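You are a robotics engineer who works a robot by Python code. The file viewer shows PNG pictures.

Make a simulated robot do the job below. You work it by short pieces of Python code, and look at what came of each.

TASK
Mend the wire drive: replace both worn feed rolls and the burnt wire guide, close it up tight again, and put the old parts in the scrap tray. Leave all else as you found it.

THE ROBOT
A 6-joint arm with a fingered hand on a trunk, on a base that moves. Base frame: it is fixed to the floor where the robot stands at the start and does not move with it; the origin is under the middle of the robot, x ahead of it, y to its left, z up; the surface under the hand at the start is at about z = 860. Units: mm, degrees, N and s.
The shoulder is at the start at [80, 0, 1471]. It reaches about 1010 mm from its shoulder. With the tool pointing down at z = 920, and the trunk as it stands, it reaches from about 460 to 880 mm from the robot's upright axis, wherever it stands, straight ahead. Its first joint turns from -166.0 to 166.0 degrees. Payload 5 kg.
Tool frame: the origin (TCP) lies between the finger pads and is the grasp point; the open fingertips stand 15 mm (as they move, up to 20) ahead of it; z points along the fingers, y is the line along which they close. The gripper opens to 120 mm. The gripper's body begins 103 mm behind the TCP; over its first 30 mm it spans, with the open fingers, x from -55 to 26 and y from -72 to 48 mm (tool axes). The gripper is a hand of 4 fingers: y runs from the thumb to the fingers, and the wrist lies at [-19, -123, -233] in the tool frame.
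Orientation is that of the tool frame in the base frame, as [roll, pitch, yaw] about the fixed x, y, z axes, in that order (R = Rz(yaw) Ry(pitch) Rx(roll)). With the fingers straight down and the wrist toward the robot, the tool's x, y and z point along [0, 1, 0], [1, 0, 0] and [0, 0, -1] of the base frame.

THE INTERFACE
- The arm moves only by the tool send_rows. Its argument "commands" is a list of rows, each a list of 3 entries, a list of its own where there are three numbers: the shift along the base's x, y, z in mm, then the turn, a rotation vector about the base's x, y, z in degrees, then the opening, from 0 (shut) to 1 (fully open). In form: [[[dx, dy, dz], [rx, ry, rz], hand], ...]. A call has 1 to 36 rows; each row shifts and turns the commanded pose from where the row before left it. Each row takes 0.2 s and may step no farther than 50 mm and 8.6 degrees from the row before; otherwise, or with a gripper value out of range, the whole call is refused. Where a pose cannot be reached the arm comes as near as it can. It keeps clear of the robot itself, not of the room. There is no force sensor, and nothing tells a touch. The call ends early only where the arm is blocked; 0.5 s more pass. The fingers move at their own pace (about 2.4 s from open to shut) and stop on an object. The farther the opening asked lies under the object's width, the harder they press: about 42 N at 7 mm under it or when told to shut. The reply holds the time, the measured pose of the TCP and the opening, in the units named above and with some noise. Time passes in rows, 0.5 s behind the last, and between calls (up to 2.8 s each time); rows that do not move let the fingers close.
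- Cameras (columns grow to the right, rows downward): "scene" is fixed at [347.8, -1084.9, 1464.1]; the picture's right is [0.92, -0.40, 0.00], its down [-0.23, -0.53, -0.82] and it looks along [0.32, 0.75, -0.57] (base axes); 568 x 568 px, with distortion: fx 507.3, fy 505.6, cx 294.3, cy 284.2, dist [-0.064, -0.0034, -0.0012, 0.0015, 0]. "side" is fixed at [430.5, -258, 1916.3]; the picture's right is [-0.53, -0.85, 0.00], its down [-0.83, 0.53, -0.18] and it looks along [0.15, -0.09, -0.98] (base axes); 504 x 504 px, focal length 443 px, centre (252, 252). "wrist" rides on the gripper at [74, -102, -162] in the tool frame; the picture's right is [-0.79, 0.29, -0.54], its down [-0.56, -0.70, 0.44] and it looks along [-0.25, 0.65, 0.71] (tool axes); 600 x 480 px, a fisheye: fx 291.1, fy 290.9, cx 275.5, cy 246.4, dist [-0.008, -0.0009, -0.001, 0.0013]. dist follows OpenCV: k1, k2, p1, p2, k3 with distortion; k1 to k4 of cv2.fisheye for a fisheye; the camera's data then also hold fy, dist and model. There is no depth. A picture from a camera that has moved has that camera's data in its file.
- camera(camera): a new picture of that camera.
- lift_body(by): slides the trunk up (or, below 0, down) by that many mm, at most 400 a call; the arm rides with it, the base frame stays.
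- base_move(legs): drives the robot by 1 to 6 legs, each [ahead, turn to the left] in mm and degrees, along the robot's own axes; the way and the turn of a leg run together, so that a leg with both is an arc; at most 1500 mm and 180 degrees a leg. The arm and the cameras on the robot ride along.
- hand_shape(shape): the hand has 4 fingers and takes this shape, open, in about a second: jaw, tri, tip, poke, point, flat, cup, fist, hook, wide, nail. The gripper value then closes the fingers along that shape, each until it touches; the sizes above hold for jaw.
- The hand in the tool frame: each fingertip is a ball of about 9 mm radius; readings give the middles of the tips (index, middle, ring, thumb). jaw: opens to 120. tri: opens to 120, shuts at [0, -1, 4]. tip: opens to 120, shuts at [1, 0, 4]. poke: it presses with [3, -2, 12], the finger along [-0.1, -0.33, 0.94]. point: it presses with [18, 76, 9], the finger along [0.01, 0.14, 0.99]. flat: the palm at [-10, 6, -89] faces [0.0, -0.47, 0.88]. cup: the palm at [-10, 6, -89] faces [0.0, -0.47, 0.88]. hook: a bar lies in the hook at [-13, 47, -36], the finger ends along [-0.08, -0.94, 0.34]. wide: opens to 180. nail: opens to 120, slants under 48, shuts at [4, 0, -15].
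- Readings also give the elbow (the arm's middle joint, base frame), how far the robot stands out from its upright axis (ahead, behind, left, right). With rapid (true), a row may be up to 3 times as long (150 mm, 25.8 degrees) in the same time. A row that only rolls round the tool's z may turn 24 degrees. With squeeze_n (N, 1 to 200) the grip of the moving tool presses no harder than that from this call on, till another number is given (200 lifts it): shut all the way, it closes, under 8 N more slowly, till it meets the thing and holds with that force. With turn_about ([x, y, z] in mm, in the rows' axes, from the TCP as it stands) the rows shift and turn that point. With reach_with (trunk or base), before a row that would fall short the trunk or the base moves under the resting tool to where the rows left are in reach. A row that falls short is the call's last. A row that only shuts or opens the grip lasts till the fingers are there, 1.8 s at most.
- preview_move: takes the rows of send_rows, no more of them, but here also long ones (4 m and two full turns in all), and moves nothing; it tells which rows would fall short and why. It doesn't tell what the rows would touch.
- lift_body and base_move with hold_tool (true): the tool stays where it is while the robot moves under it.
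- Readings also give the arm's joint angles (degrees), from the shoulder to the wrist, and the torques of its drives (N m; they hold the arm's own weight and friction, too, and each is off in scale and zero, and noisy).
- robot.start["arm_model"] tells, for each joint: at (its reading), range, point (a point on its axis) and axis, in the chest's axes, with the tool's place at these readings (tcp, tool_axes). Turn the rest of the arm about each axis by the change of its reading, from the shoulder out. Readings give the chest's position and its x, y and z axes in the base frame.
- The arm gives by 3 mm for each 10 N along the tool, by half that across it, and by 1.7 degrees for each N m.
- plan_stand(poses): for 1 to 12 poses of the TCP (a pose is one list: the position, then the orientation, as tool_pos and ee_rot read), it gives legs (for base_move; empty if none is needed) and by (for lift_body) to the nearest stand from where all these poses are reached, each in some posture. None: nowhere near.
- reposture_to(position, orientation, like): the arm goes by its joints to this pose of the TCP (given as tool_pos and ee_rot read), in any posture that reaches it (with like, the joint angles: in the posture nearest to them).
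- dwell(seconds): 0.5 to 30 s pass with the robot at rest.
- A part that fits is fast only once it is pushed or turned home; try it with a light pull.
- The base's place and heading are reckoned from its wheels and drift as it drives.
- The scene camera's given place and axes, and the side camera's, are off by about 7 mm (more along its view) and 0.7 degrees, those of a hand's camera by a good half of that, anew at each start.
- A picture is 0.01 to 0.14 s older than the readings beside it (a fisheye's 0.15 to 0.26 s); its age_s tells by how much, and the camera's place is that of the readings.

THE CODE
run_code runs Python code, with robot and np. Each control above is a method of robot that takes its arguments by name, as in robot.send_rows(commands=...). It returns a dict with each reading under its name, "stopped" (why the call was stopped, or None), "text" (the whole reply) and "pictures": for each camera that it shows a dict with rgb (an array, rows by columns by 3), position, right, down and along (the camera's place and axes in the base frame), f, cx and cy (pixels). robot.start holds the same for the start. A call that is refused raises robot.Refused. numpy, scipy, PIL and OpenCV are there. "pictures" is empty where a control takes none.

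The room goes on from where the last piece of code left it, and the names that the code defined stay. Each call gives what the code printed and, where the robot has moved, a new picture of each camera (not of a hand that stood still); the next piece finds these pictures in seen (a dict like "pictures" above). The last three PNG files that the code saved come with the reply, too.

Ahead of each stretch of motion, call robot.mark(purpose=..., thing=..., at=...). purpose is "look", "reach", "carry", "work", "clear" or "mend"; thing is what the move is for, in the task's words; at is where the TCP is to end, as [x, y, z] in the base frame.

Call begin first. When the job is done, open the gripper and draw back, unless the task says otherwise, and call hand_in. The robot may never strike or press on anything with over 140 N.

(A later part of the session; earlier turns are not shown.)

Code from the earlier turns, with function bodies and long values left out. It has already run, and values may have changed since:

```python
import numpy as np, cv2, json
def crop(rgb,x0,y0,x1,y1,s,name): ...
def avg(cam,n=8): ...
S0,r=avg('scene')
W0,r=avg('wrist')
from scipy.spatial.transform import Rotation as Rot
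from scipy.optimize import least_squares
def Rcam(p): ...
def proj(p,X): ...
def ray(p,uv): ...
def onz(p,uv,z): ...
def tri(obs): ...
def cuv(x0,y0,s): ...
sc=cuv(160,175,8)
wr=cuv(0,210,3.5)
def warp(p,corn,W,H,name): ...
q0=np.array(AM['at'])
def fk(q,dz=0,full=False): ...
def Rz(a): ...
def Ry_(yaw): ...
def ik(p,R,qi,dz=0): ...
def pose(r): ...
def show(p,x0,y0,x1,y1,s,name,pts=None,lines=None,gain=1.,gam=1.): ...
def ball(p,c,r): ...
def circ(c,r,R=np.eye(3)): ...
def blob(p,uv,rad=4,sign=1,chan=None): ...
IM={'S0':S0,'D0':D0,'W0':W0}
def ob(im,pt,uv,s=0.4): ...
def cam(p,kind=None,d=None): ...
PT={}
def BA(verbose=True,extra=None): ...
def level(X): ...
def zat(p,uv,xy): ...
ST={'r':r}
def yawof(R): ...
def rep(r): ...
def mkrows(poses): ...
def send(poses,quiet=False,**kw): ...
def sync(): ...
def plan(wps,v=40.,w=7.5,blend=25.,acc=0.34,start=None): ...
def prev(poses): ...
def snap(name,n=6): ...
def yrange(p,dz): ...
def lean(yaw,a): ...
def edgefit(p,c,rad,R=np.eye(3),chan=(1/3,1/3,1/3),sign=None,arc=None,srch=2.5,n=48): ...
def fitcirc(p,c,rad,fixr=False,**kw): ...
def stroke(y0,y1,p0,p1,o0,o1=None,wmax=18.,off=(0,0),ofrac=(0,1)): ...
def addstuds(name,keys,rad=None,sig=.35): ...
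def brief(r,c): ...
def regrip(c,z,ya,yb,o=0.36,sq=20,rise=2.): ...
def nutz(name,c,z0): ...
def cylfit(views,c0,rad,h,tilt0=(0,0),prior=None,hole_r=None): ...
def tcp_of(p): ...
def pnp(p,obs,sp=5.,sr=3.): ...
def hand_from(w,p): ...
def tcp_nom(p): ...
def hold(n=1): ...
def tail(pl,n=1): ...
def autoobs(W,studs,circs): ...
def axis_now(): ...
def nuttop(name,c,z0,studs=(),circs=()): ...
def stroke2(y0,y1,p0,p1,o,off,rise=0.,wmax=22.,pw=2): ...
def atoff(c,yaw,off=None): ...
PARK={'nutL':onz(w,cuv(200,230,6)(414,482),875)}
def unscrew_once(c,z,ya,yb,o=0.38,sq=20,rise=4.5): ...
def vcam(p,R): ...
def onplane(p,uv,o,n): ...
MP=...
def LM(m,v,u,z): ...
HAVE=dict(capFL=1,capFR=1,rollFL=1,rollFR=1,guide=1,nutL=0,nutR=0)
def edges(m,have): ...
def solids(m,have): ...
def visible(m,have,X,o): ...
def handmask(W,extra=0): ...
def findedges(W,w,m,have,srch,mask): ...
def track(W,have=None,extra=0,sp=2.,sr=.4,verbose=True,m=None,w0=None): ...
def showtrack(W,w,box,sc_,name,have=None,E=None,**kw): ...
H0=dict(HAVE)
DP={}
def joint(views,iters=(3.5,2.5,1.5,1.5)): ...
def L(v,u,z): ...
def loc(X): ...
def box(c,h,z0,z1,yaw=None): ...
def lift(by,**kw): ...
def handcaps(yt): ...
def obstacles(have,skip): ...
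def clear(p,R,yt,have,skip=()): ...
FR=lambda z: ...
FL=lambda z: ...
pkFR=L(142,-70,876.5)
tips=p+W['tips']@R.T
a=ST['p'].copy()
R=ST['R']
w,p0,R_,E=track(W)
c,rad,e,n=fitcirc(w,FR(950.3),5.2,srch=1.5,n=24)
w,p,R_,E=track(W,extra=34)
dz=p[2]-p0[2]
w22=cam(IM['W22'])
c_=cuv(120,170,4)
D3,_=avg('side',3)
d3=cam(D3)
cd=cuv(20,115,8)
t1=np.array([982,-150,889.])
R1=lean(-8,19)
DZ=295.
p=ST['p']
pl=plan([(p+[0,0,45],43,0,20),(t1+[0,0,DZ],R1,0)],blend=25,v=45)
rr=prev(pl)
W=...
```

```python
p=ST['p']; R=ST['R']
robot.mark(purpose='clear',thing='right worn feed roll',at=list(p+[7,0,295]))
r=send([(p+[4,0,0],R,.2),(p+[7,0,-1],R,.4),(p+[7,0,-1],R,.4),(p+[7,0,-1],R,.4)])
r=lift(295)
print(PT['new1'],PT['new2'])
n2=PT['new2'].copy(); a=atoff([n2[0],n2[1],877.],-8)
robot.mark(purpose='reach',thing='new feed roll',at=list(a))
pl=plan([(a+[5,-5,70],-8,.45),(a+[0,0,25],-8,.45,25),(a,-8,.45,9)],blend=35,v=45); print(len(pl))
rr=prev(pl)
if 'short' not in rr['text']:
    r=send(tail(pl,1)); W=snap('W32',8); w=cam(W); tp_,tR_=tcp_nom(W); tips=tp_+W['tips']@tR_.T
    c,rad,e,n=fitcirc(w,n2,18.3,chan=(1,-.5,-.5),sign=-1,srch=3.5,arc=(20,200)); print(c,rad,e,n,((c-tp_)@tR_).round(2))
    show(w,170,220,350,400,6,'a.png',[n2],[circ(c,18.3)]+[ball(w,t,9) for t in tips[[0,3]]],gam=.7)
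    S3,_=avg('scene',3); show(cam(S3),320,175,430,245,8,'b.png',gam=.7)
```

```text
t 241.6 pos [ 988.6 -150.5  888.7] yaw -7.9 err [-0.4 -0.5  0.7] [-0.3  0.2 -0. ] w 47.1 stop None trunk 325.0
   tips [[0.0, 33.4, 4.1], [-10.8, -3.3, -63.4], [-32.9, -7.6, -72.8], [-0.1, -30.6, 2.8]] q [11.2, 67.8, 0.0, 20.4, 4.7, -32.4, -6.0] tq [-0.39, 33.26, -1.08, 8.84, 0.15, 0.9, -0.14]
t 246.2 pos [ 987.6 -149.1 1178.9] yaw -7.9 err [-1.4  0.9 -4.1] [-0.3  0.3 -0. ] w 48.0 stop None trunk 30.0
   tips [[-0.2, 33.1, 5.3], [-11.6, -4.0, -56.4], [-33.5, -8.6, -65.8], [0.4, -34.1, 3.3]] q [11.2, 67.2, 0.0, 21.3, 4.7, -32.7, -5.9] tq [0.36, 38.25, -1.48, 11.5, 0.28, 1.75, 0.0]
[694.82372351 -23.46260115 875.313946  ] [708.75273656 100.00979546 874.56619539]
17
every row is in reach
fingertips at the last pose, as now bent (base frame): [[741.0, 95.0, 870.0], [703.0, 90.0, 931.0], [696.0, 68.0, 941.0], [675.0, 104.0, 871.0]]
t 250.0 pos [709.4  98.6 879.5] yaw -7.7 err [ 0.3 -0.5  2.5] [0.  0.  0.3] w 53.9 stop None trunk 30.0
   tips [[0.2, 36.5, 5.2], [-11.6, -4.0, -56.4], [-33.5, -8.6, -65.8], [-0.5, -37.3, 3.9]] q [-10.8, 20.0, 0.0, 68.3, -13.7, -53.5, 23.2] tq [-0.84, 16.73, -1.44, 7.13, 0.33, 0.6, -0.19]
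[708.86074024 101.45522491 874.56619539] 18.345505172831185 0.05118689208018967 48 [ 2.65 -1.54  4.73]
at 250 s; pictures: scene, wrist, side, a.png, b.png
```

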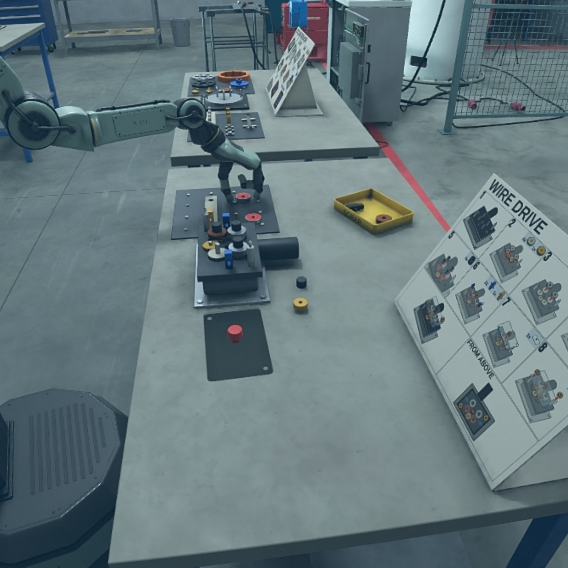

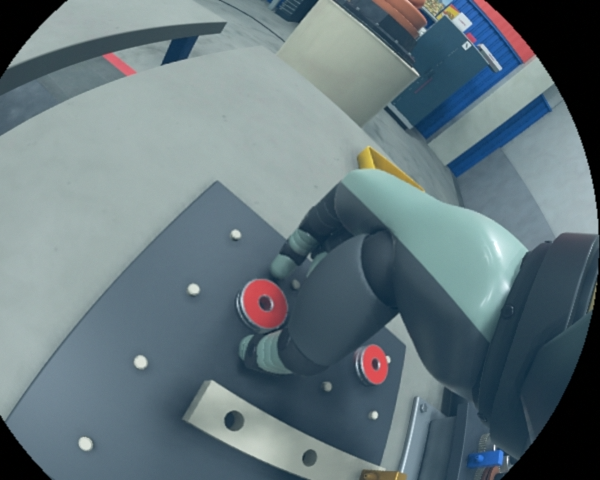

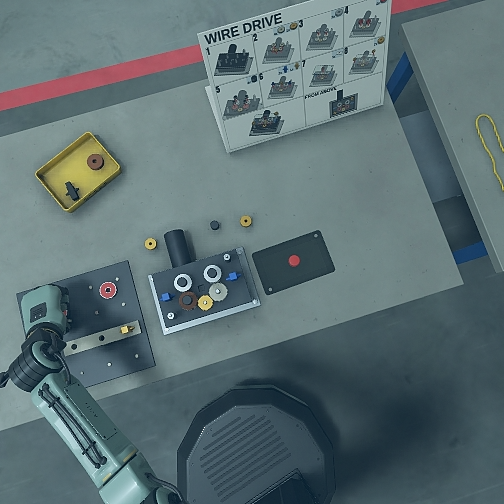

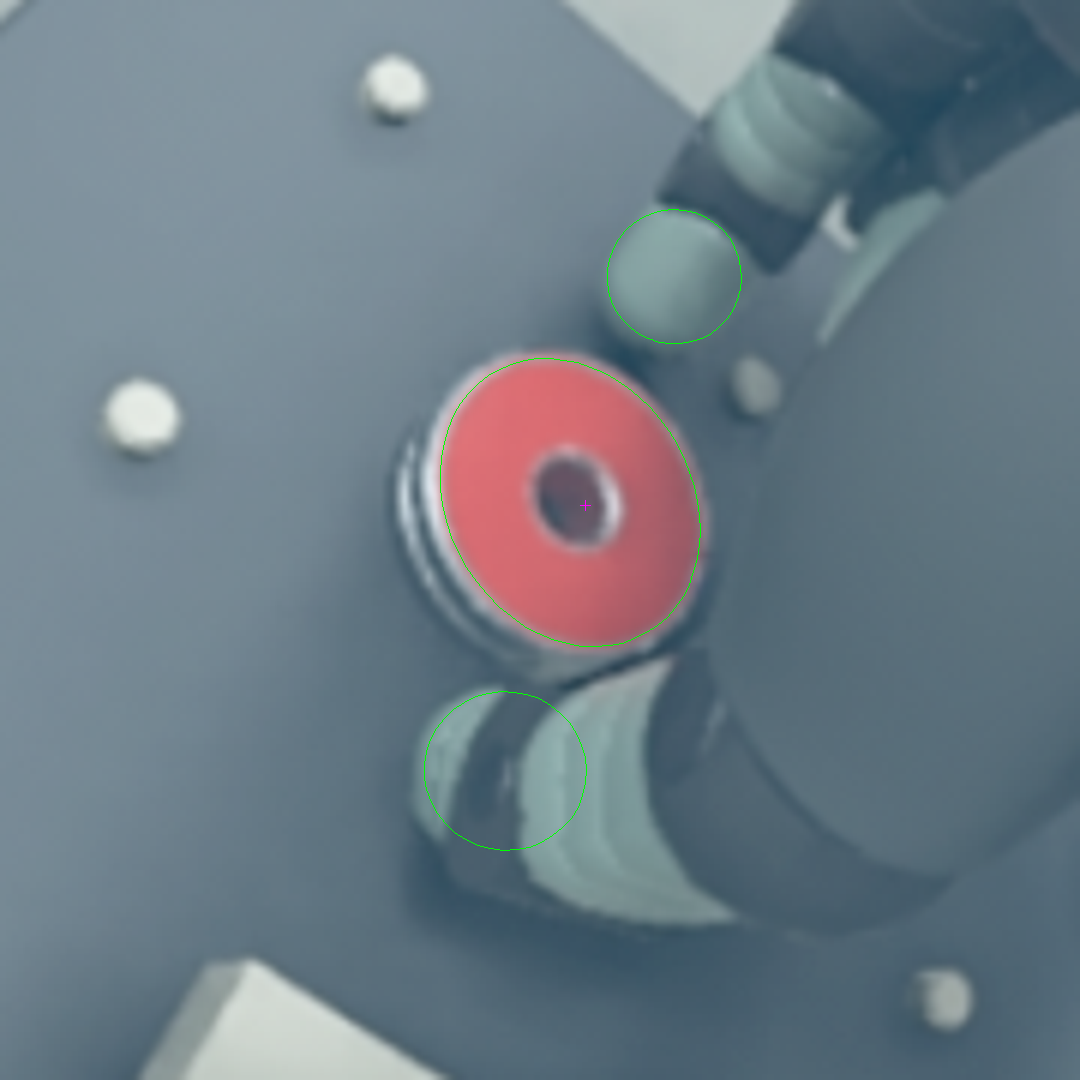

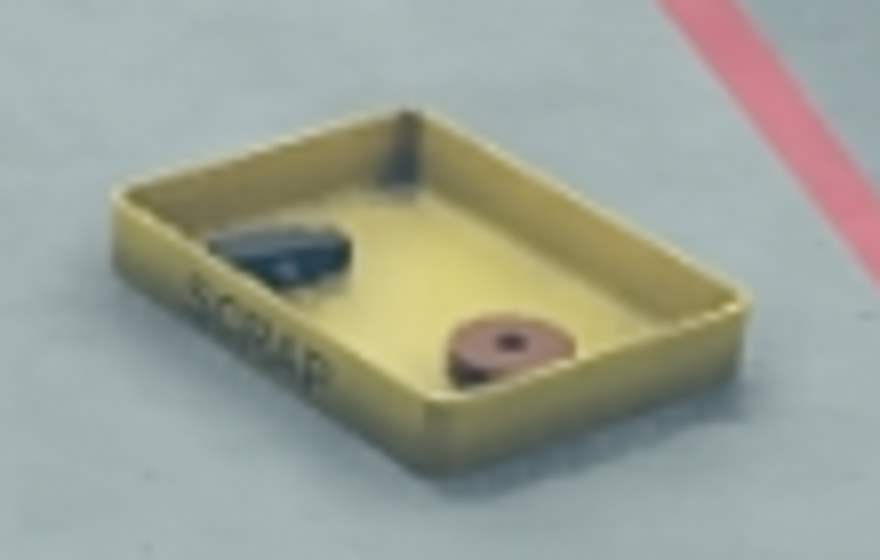

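```python
W=IM['W32']; obs=autoobs(W,['s00','s01','s02','s03','s21','s31'],[])
w,e,d_=pnp(W,obs,1.5,.25); p,R=hand_from(w,W); print(e,d_.round(2),p.round(2),ST['p'].round(1))
RED=dict(chan=(1,-.5,-.5),sign=-1)
c,rad,e,n=fitcirc(w,n2,18.3,srch=3.5,**RED); uv32=proj(w,c)[0]; print(c,rad)
w0=cam(cam(W0),'W',DP['W0']); c0,rad0,e,n=fitcirc(w0,n2,18.3,srch=2,**RED); print(c0,rad0)
for z in(874,875,876,877,878):
    a_=fitcirc(w,[c[0],c[1],z],18.3,srch=3,**RED); b_=fitcirc(w0,[c0[0],c0[1],z],18.3,srch=2,**RED); print(z,a_[0].round(2),round(a_[1],2),b_[0].round(2),round(b_[1],2))
X,e=tri([(w,uv32),(w0,proj(w0,c0)[0]),(cam(S0),sc(664,169))]); print(X,e,((X-p)@R).round(2))
print(PT['s00'],PT['s01'])
show(w,220,260,310,350,11,'a.png',None,[circ(X,19.5),circ(X-[0,0,12],19.5)],gam=.6)
```

```text
0.12861298675099145 [ 1.65  0.84 -0.16 -0.14  0.02  0.04] [709.99  97.17 880.05] [709.1  99.1 877. ]
[709.27220366  99.60497271 874.56619539] 18.45239716248607
[709.00514749 100.11083834 874.56619539] 18.275589240585546
874 [709.57  99.34 874.  ] 18.53 [709.22 100.11 874.  ] 18.25
875 [709.03  99.82 875.  ] 18.41 [708.91 100.08 875.  ] 18.2
876 [708.48 100.3  876.  ] 18.31 [708.64 100.   876.  ] 18.15
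877 [707.93 100.83 877.  ] 18.18 [708.34  99.94 877.  ] 18.13
878 [707.34 101.29 878.  ] 18.08 [708.08  99.88 878.  ] 18.06
[708.97619146  99.91512643 874.79592153] [array([-0.3,  0.1]), array([0.1, 0.1]), array([ 0. , -0.1])] [ 2.57 -1.39  5.26]
[758.71800281 135.358845   867.75490144] [698.98063235 151.5072357  867.75249946]
at 250 s; pictures: a.png
```

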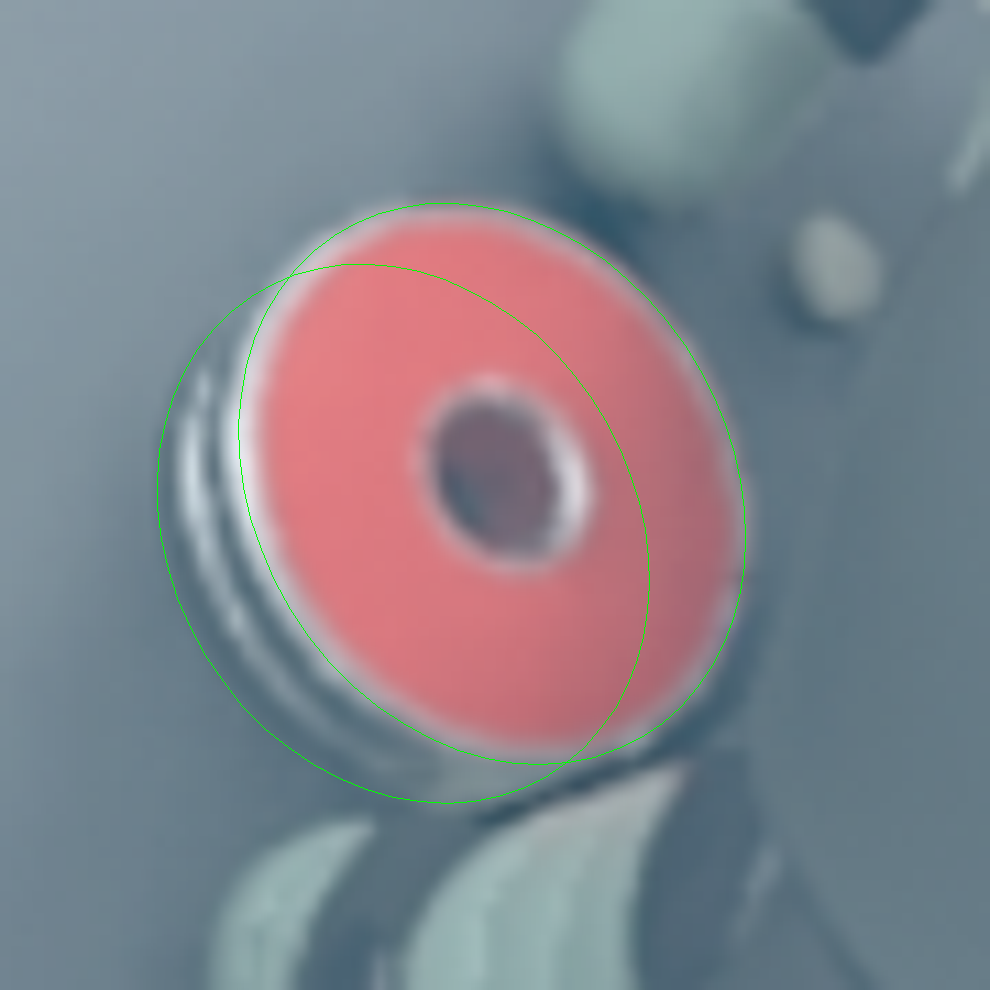

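```python
PT['new2']=X; R=ST['R']; a=ST['p'].copy()
r=send([(a+[0,0,3.5],R,.42),(a+[0,.3,3.5],R,.39),(a+[0,.3,3.5],R,.39)])
def boardpose(name,keys,n=6):
    W=snap(name,n); obs=autoobs(W,keys,[]); w,e,d_=pnp(W,obs,1.5,.25); p,R=hand_from(w,W); print('   board pnp',round(e,2),p.round(2),'cmd',ST['p'].round(2)); return W,w,p,R
W,w,p,R_=boardpose('W33',['s00','s01','s02','s03','s21','s31'])
c,rad,e,n=fitcirc(w,PT['new2'],18.3,srch=3.5,**RED); t=(c-p)@R_; print(t.round(2))
sh=R_@np.array([t[0]-.5,t[1]+.4,0]); print(sh)
a=ST['p']+sh; a[2]=ST['p'][2]-(p[2]-878.8)
r=send([(a+[0,0,1],R,.36),(a,R,.36),(a,R,0.),(a,R,0.),(a,R,0.)],squeeze_n=20)
W,w,p,R_=boardpose('W34',['s00','s01','s02','s03','s21','s31'])
c,rad,e,n=fitcirc(w,PT['new2'],18.3,srch=3.5,arc=(-20,160),**RED); print(c,rad,e,((c-p)@R_).round(2))
tips=p+W['tips']@R_.T
show(w,220,250,320,360,10,'a.png',None,[circ(c,18.3)]+[ball(w,t,9) for t in tips[[0,3]]],gam=.6)
```

```text
t 251.1 pos [708.3 102.2 880.9] yaw -7.7 err [-0.8  2.8  0.4] [ 0.1 -0.3  0.3] w 45.7 stop None trunk 30.0
   tips [[0.6, 34.1, 5.1], [-11.9, -4.2, -55.2], [-33.5, -8.6, -65.8], [1.0, -34.2, 4.1]] q [-11.0, 19.9, 0.0, 68.5, -13.9, -53.5, 23.5] tq [-0.28, 19.29, -1.21, 8.36, -0.22, 0.98, -0.14]
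   board pnp 0.1 [709.86  99.08 880.12] cmd [709.14  99.45 880.5 ]
[ 1.79 -0.35  5.33]
[0.22445521 1.27212878 0.00421749]
t 252.4 pos [709.1 101.3 880.2] yaw -7.7 err [-0.3  0.6  1. ] [ 0.1 -0.2  0.3] w 36.3 stop None trunk 30.0
   tips [[0.9, 25.2, 3.1], [-12.0, -4.6, -68.2], [-32.7, -6.8, -75.7], [-0.3, -26.0, 2.4]] q [-11.1, 20.0, 0.0, 68.2, -13.9, -53.4, 23.6] tq [0.06, 20.52, -1.31, 8.61, -0.21, 0.77, -0.19]
   board pnp 0.09 [709.87 100.1  879.75] cmd [709.36 100.72 879.18]
[709.98705305 101.5047573  874.79592153] 18.377351244600096 0.1218504383272741 [ 1.39 -0.08  4.96]
at 252 s; pictures: scene, wrist, side, a.png
```

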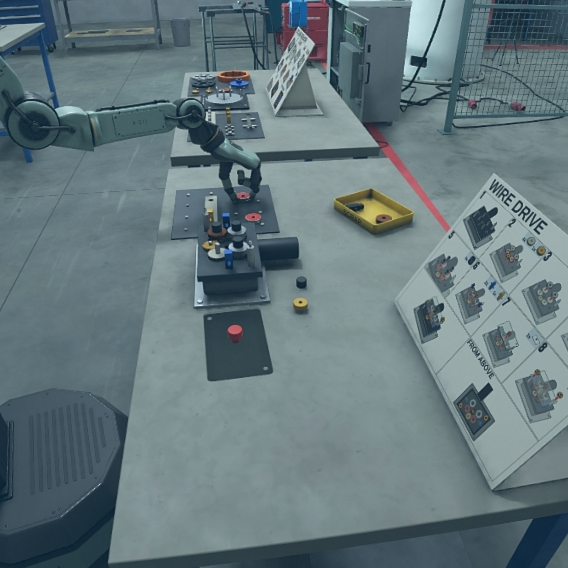

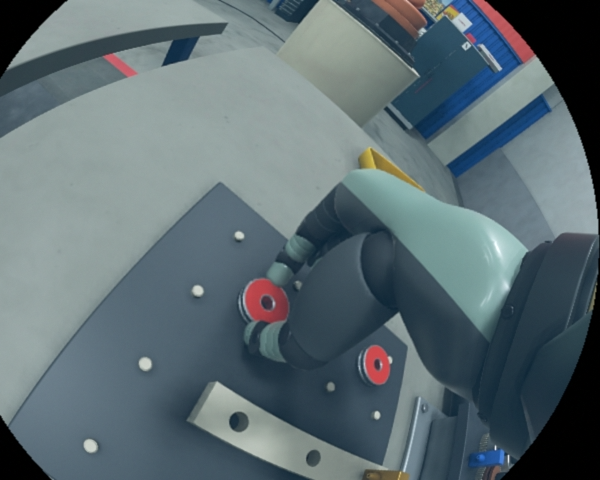

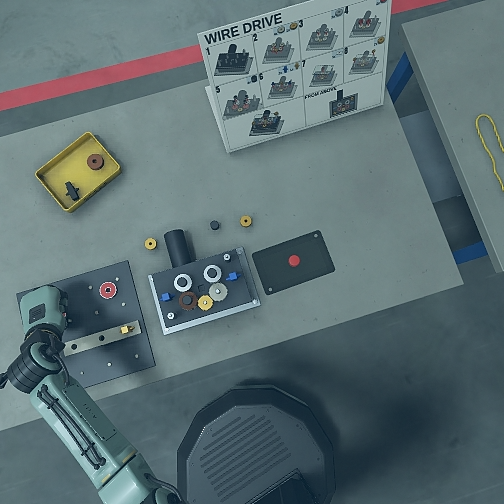

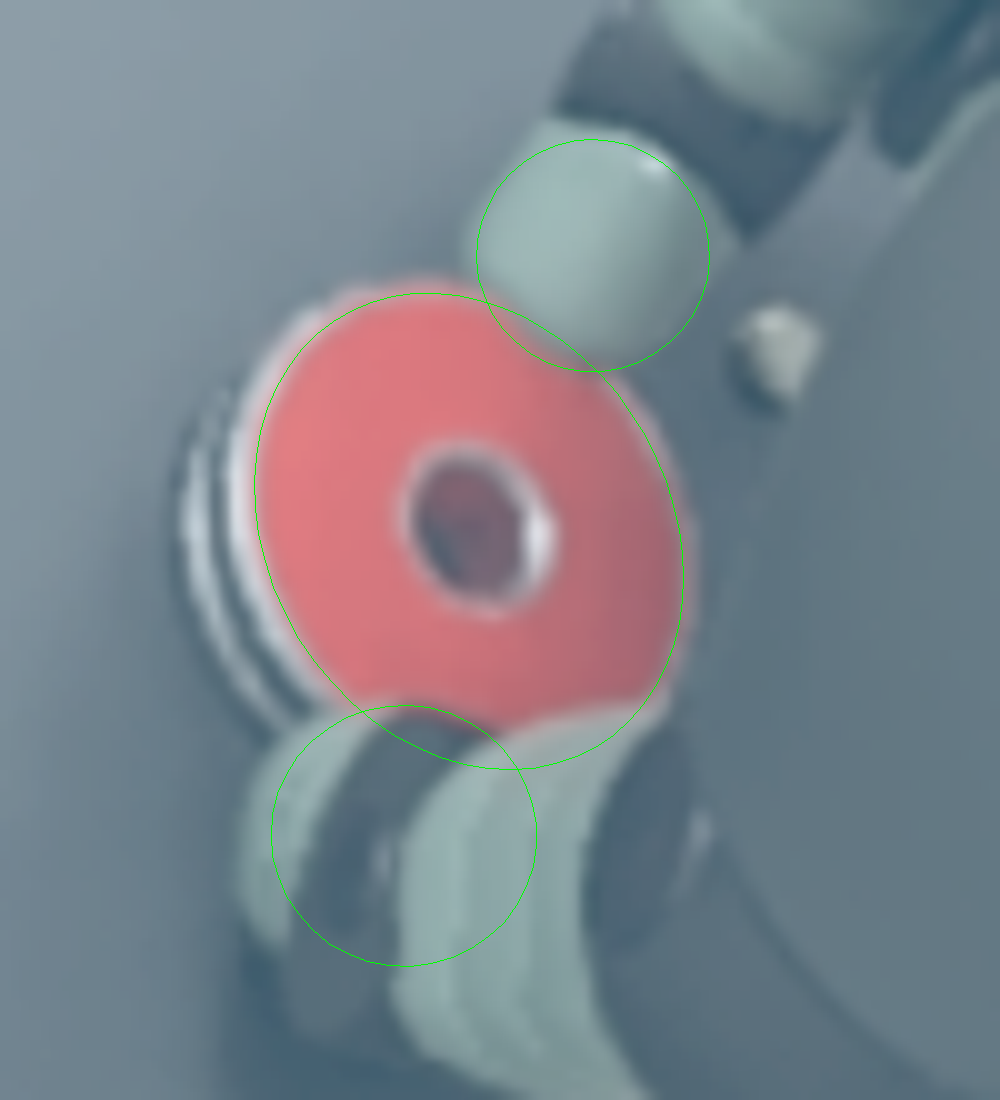

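```python
W34=snap('W34',12); w34=w
show(w34,195,165,255,205,16,'a.png',None,None,gam=.7)
S3,_=avg('scene',6); s=cam(S3); u,v=proj(s,PT['new2'])[0].astype(int); tips=p+W['tips']@R_.T
show(s,u-30,v-30,u+30,v+20,18,'b.png',[[*tips[3][:2],z] for z in(860,865,870)]+[[*tips[0][:2],z] for z in(860,865,870)],[circ(c,20),circ(c-[0,0,11],20)]+[ball(s,t,9) for t in tips[[0,3]]],gam=.55,gain=1.2)
show(w34,70,270,260,460,6,'c.png',None,None,gam=.7)
```

```text
at 252 s; pictures: a.png, b.png, c.png
```

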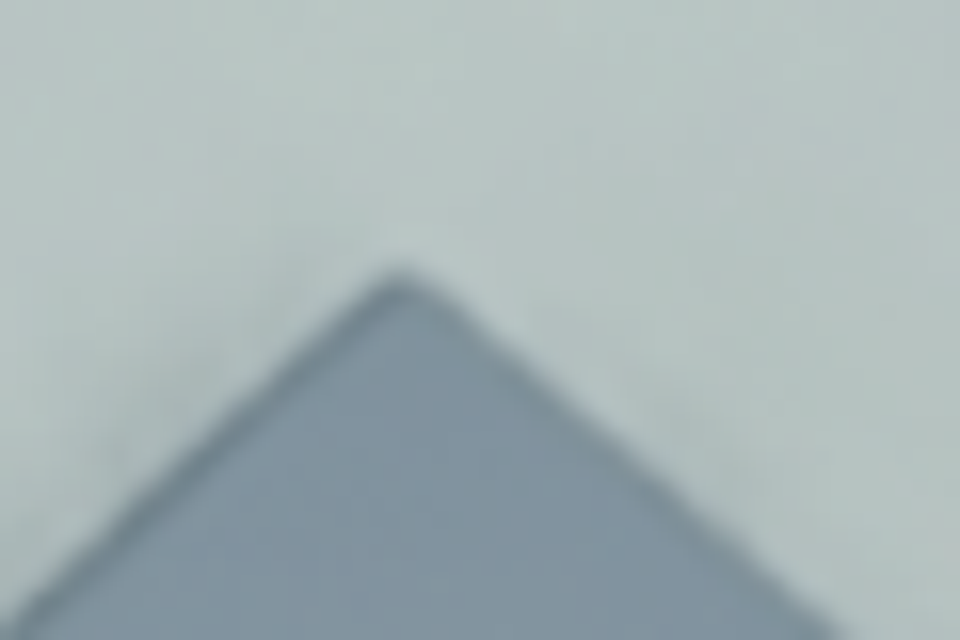

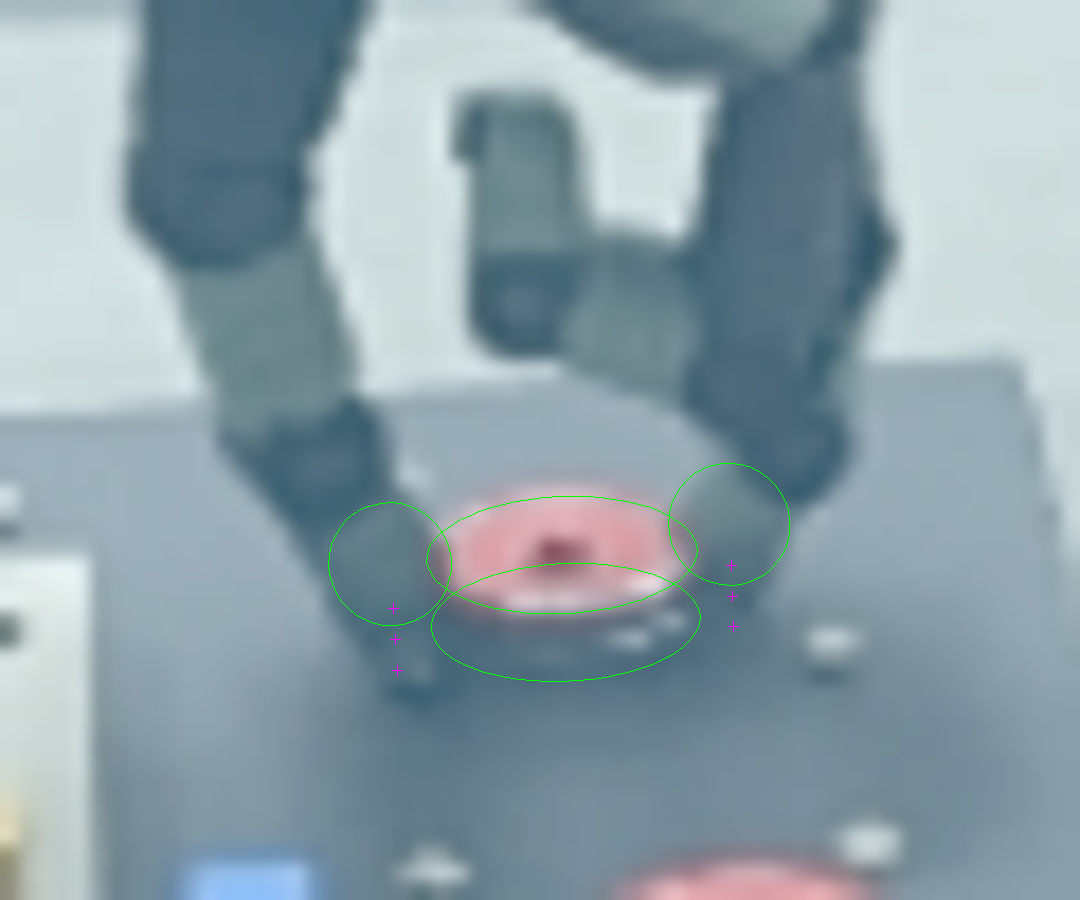

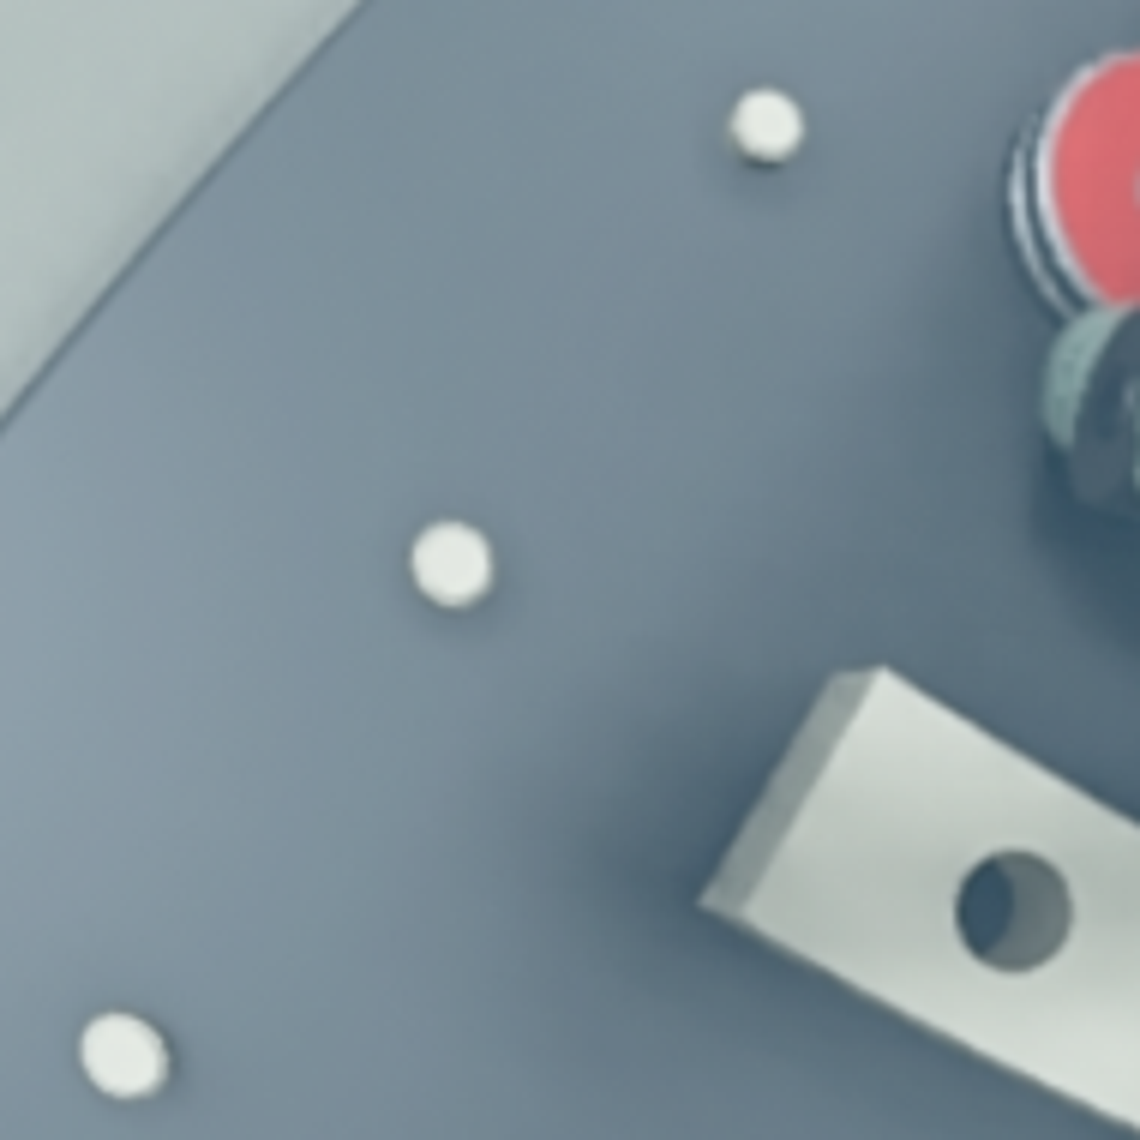

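```python
OFF=(1.2,-0.2)
robot.mark(purpose='carry',thing='new feed roll, onto the right spindle',at=list(atoff(FR(947.),45)))
a=ST['p'].copy(); R=ST['R']
r=send(tail(plan([(a+[0,0,20],R,0)],v=6)))
def rollpose(W,w,p,R,t0,rad=18.35,verbose=True):
    """pose of the red face in the tool frame, from its outer edge and the hole"""
    x=np.r_[t0,0,0]; Rb=lambda x:R@Rot.from_rotvec(np.radians([x[3],x[4],0])).as_matrix(); mask=np.zeros((480,600),np.uint8)
    for srch in(4,2,1.5):
        e,wg=edgefit(w,p+R@x[:3],rad,R=Rb(x),srch=srch,n=90,**RED); g=W['rgb'].astype(np.float32)
        ctr=proj(w,p+R@x[:3])[0]; o=e+(e-ctr)/np.linalg.norm(e-ctr,axis=1)[:,None]*1.2; col=cv2.remap(g,o[None,:,0].astype(np.float32),o[None,:,1].astype(np.float32),cv2.INTER_LINEAR)[0]
        tl=np.array([onplane(w,uv,p+R@x[:3],Rb(x)[:,2]) for uv in e]); tl=(tl-p)@R-x[:3]; an=np.degrees(np.arctan2(tl[:,1],tl[:,0]))
        keep=~(((an>62)&(an<122))|((an>-160)&(an<-35))); e=e[keep]
        def f(x):
            c=p+R@x[:3]; Xp=np.array([onplane(w,uv,c,Rb(x)[:,2]) for uv in e]); return np.r_[(np.linalg.norm(Xp-c,axis=1)-rad)/.12,(x[2]-t0[2])/1.0,x[3]/4,x[4]/4]
        s_=least_squares(f,x,loss='soft_l1'); x=s_.x
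    if verbose: print('   roll in hand',x.round(2),'n',len(e),'med',(np.median(np.abs(s_.fun[:-3]))*.12).round(3))
    return x,Rb(x),e
W=snap('W35',12); w=cam(W); p,R_=tcp_nom(W); x,Rb,e=rollpose(W,w,p,R_,[1.4,-.1,5.])
x0,_,_=rollpose(W34,w34,*hand_from(w34,W34),[1.4,-.1,5.])
c=p+R_@x[:3]; show(w,220,250,320,360,10,'a.png',None,[circ(c,18.35,Rb),circ(c,6.3,Rb)],gam=.6)
S3,_=avg('scene',6); s=cam(S3); u,v=proj(s,c)[0].astype(int)
show(s,u-30,v-30,u+30,v+20,18,'b.png',None,[circ(c,20,Rb),circ(c+11*Rb[:,2],20,Rb)],gam=.55,gain=1.2)
```

```text
t 254.1 pos [709.  101.2 896.8] yaw -7.7 err [-0.4  0.5 -2.4] [-0.1  0.   0.3] w 35.3 stop None trunk 30.0
   tips [[0.9, 25.2, 3.1], [-12.1, -3.2, -69.0], [-32.2, -5.3, -78.7], [-0.3, -26.0, 2.4]] q [-11.1, 19.6, 0.0, 71.6, -13.5, -56.4, 22.7] tq [-0.27, 24.62, -1.37, 11.33, -0.36, 1.38, -0.09]
   roll in hand [ 1.89 -0.49  4.62 -0.93 -0.25] n 43 med 0.119
   roll in hand [ 1.47 -0.02  4.82  0.41 -0.48] n 43 med 0.081
at 254 s; pictures: scene, wrist, side, a.png, b.png
```

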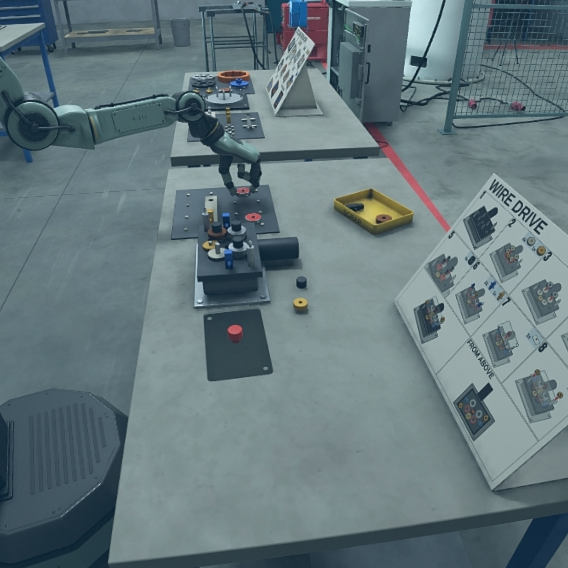

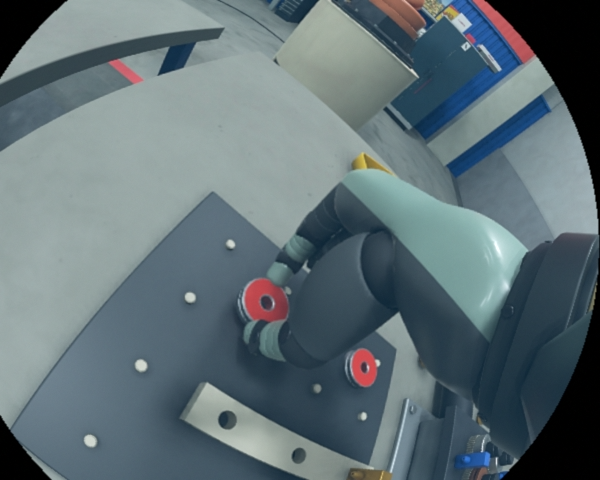

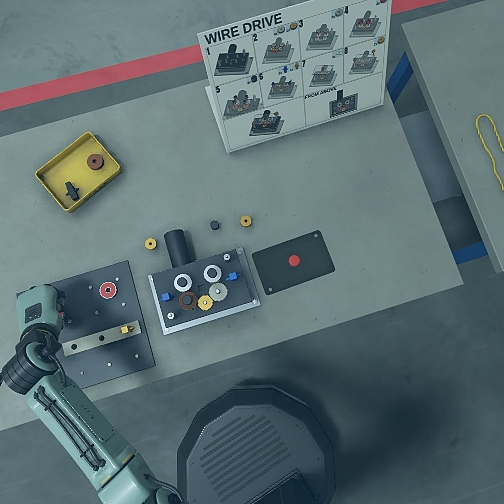

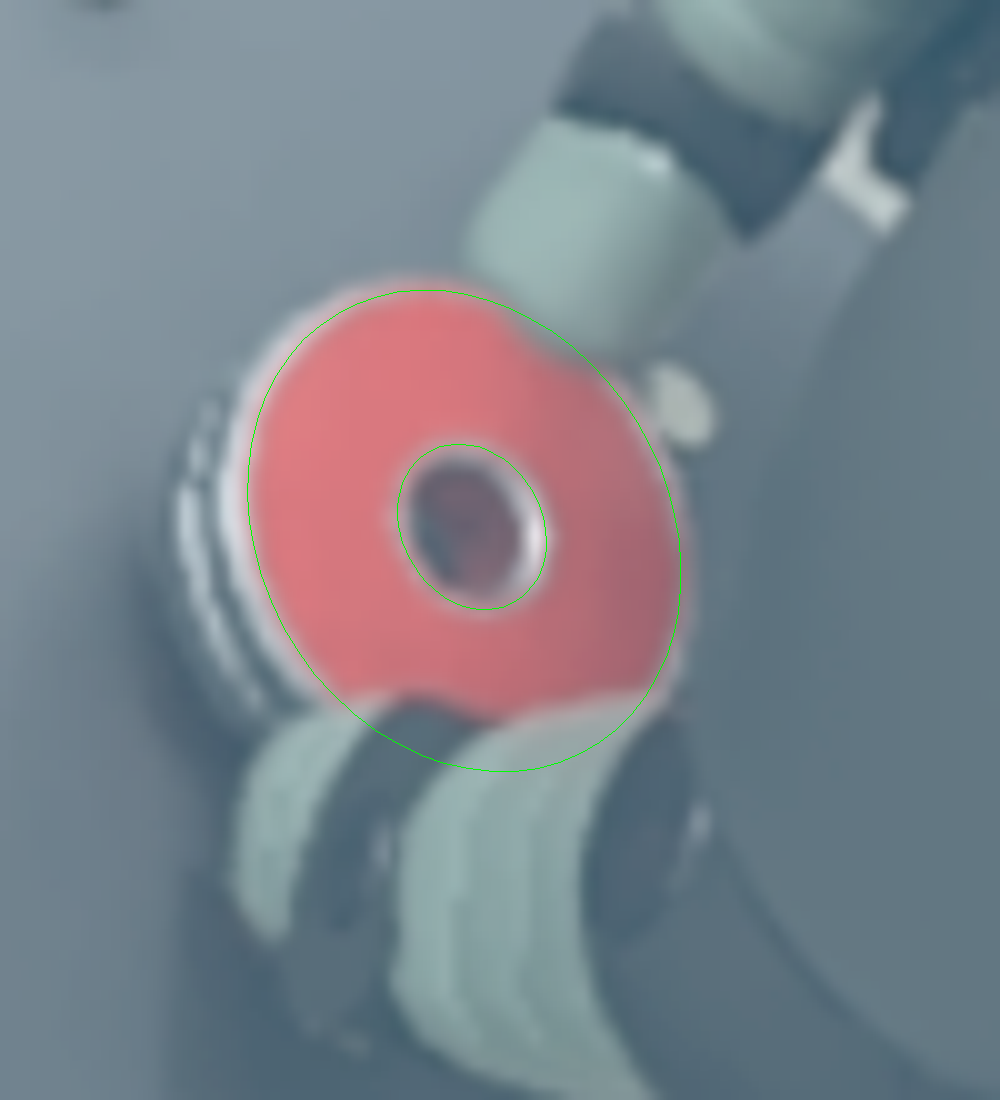

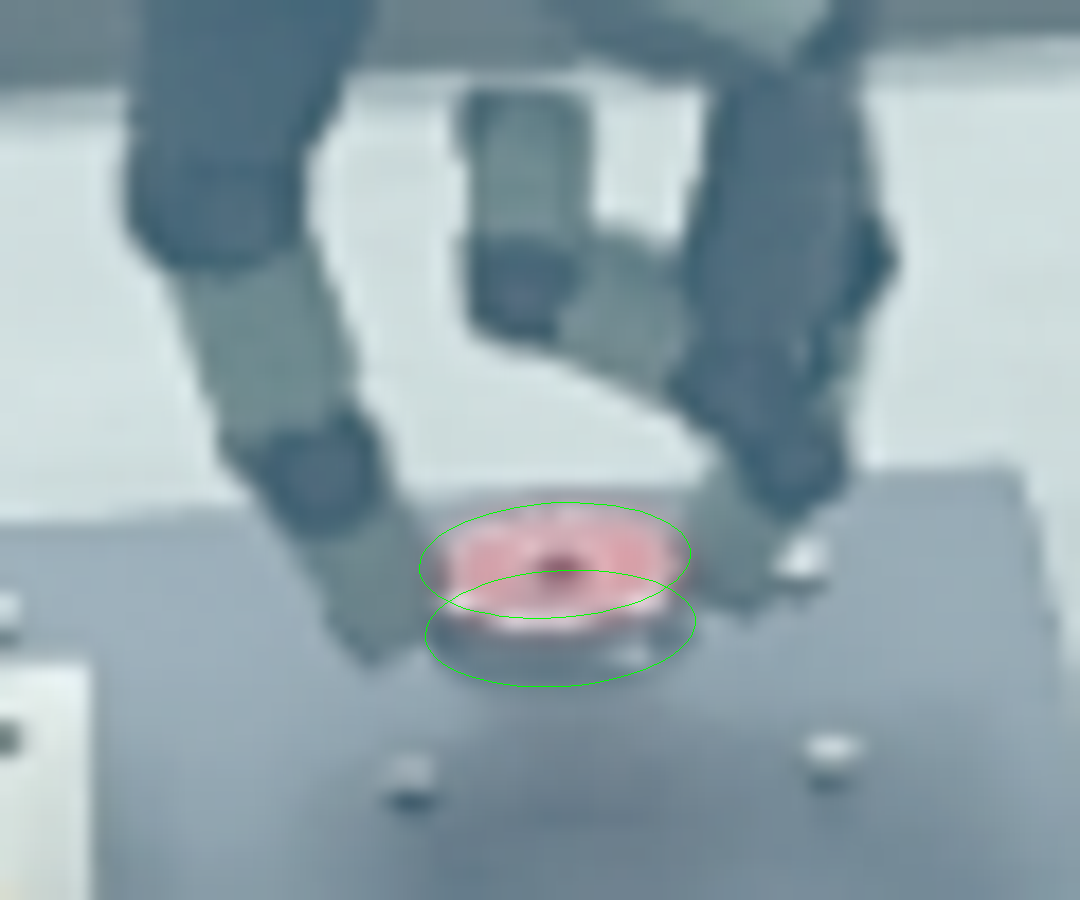

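```python
OFF=(1.7,-0.3); a=atoff(FR(973.),45); p=ST['p']
pl=plan([(p+[-15,-30,105],0,0),(a+[3,25,45],40,0),(a+[0,0,20],45,0,20),(a,45,0,10)],blend=45,v=40); print(len(pl),[loc(x[0]).round().tolist() for x in pl])
rr=prev(pl)
if 'short' not in rr['text']:
    r=send(tail(pl,2)); W=snap('W36',12); w,p,R_,E=track(W,extra=34); print(ST['p'].round(2))
    x,Rb,e=rollpose(W,w,p,R_,[1.7,-.3,4.8]); c=p+R_@x[:3]; print('top',loc(c),'bottom',loc(c+11*Rb[:,2]),'want',-MP['v'],-MP['u'])
    showtrack(W,w,(150,170,370,430),4.3,'a.png',E=E)
    S3,_=avg('scene',6); s=cam(S3); u,v=proj(s,c)[0].astype(int)
    show(s,u-30,v-25,u+30,v+25,18,'b.png',[FR(950.3)],[circ(c,20,Rb),circ(c+11*Rb[:,2],20,Rb)],gam=.55,gain=1.2)
```

```text
17 [[47.0, 336.0, 905.0], [45.0, 330.0, 924.0], [44.0, 321.0, 954.0], [40.0, 303.0, 989.0], [33.0, 270.0, 1005.0], [26.0, 232.0, 1007.0], [18.0, 193.0, 1009.0], [11.0, 155.0, 1011.0], [3.0, 117.0, 1012.0], [-5.0, 79.0, 1014.0], [-12.0, 41.0, 1016.0], [-19.0, 7.0, 1017.0], [-21.0, -14.0, 1012.0], [-20.0, -28.0, 999.0], [-19.0, -34.0, 989.0], [-19.0, -35.0, 979.0], [-19.0, -35.0, 973.0]]
every row is in reach
fingertips at the last pose, as now bent (base frame): [[565.0, -222.0, 967.0], [554.0, -251.0, 1040.0], [567.0, -268.0, 1049.0], [529.0, -259.0, 968.0]]
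t 258.2 pos [ 547.3 -240.3  971. ] yaw 44.8 err [-1.2  1.3 -2. ] [ 0.1 -0.1 -0.2] w 0.1 stop None trunk 30.0
   tips [[3.8, 4.6, 4.6], [-11.1, -3.0, -68.0], [-32.2, -5.3, -78.7], [-0.5, -6.9, 2.8]] q [41.0, 20.8, 0.0, 82.4, 37.4, -98.0, -78.7] tq [-0.49, 21.61, -1.5, 9.37, 1.48, 0.24, -0.13]
   track n 140 med 0.25 tcp [ 547.86 -241.92  972.3 ] yaw 44.81 nom [ 548.7 -240.9  971.8]
[ 548.45 -241.64  973.  ]
Traceback (most recent call last):
  File "code73", line 7, in <module>
    x,Rb,e=rollpose(W,w,p,R_,[1.7,-.3,4.8]); c=p+R_@x[:3]; print('top',loc(c),'bottom',loc(c+11*Rb[:,2]),'want',-MP['v'],-MP['u'])
           ~~~~~~~~^^^^^^^^^^^^^^^^^^^^^^^^
  File "code72", line 11, in rollpose
    ctr=proj(w,p+R@x[:3])[0]; o=e+(e-ctr)/np.linalg.norm(e-ctr,axis=1)[:,None]*1.2; col=cv2.remap(g,o[None,:,0].astype(np.float32),o[None,:,1].astype(np.float32),cv2.INTER_LINEAR)[0]
                                   ~^~~~
ValueError: operands could not be broadcast together with shapes (0,) (2,)
at 258 s; pictures: scene, wrist, side
```

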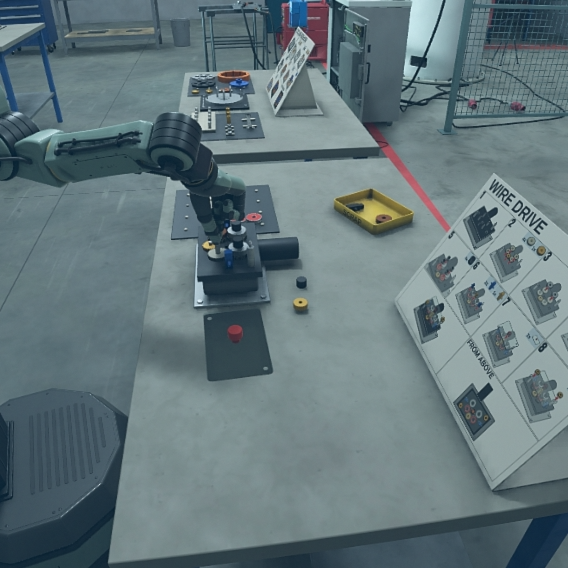

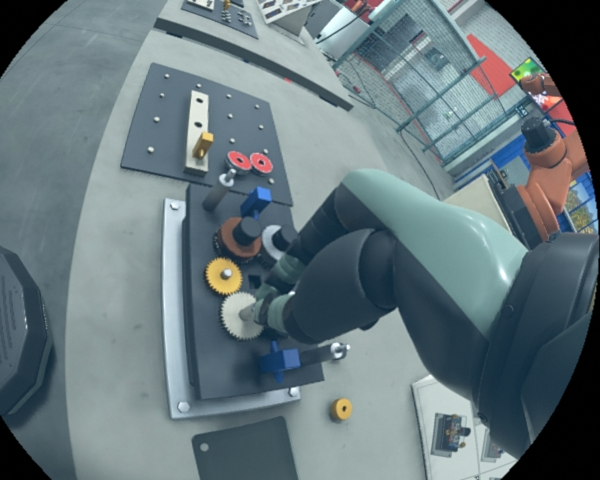

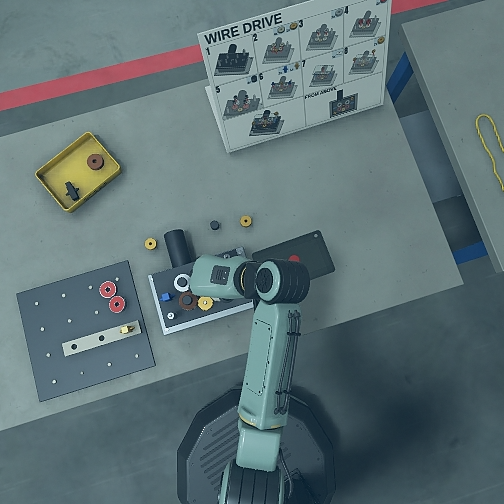

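```python
D3,_=avg('side',6); S3,_=avg('scene',6); d3=cam(D3); s3=cam(S3); W=IM['W36']
show(d3,85,270,145,340,14,'a.png',[PT[k] for k in('new1','s31','s30','s21','s20')],None,gam=.7)
show(w,205,130,295,200,12,'b.png',[PT[k] for k in('new1','s31','s30','s21','s20')],None,gam=.7)
for nm,uv in(('A',(117,304)),('B',(108,290))):
    c=onz(d3,uv,875); cd_,rd,e,n=fitcirc(d3,c,18.3,srch=2,**RED); cw,rw,e2,n2=fitcirc(w,cd_,18.3,srch=3,**RED); print(nm,cd_.round(1),round(rd,2),cw.round(1),round(rw,2),tri([(d3,proj(d3,cd_)[0]),(w,proj(w,cw)[0])]))
# board height from its far corner in two wrist views
print(tri([(w34,cuv(195,165,16)(402,268)),(w0,wr(420,56))]))
# gear top
cg,rg,e,n=fitcirc(w,L(-36,0,931),17.5,chan=(.5,.5,-1),srch=2); w17=track(IM['W17'],H0,verbose=False)[0]; cg2,rg2,e,n=fitcirc(w17,L(-36,0,931),17.5,chan=(.5,.5,-1),srch=2)
print(loc(tri([(w,proj(w,cg)[0]),(w17,proj(w17,cg2)[0])])[0]))
```

```text
A [654.5 -24.4 875. ] 17.22 [654.5 -25.5 875. ] 17.96 (array([654.94892535, -24.51603474, 874.20098336]), [array([ 0. , -0.2]), array([-0.2, -0.2])])
B [696.7 -23.6 875. ] 17.68 [696.  -24.4 875. ] 18.13 (array([696.99550852, -23.41176149, 873.99524198]), [array([ 0., -0.]), array([-0.1, -0. ])])
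(array([807.04309227, 167.26035683, 861.53898755]), [array([0.1, 0.5]), array([-0.1, -0.3])])
[-3.5530e+01 -6.0000e-02  9.3061e+02]
at 258 s; pictures: a.png, b.png
```

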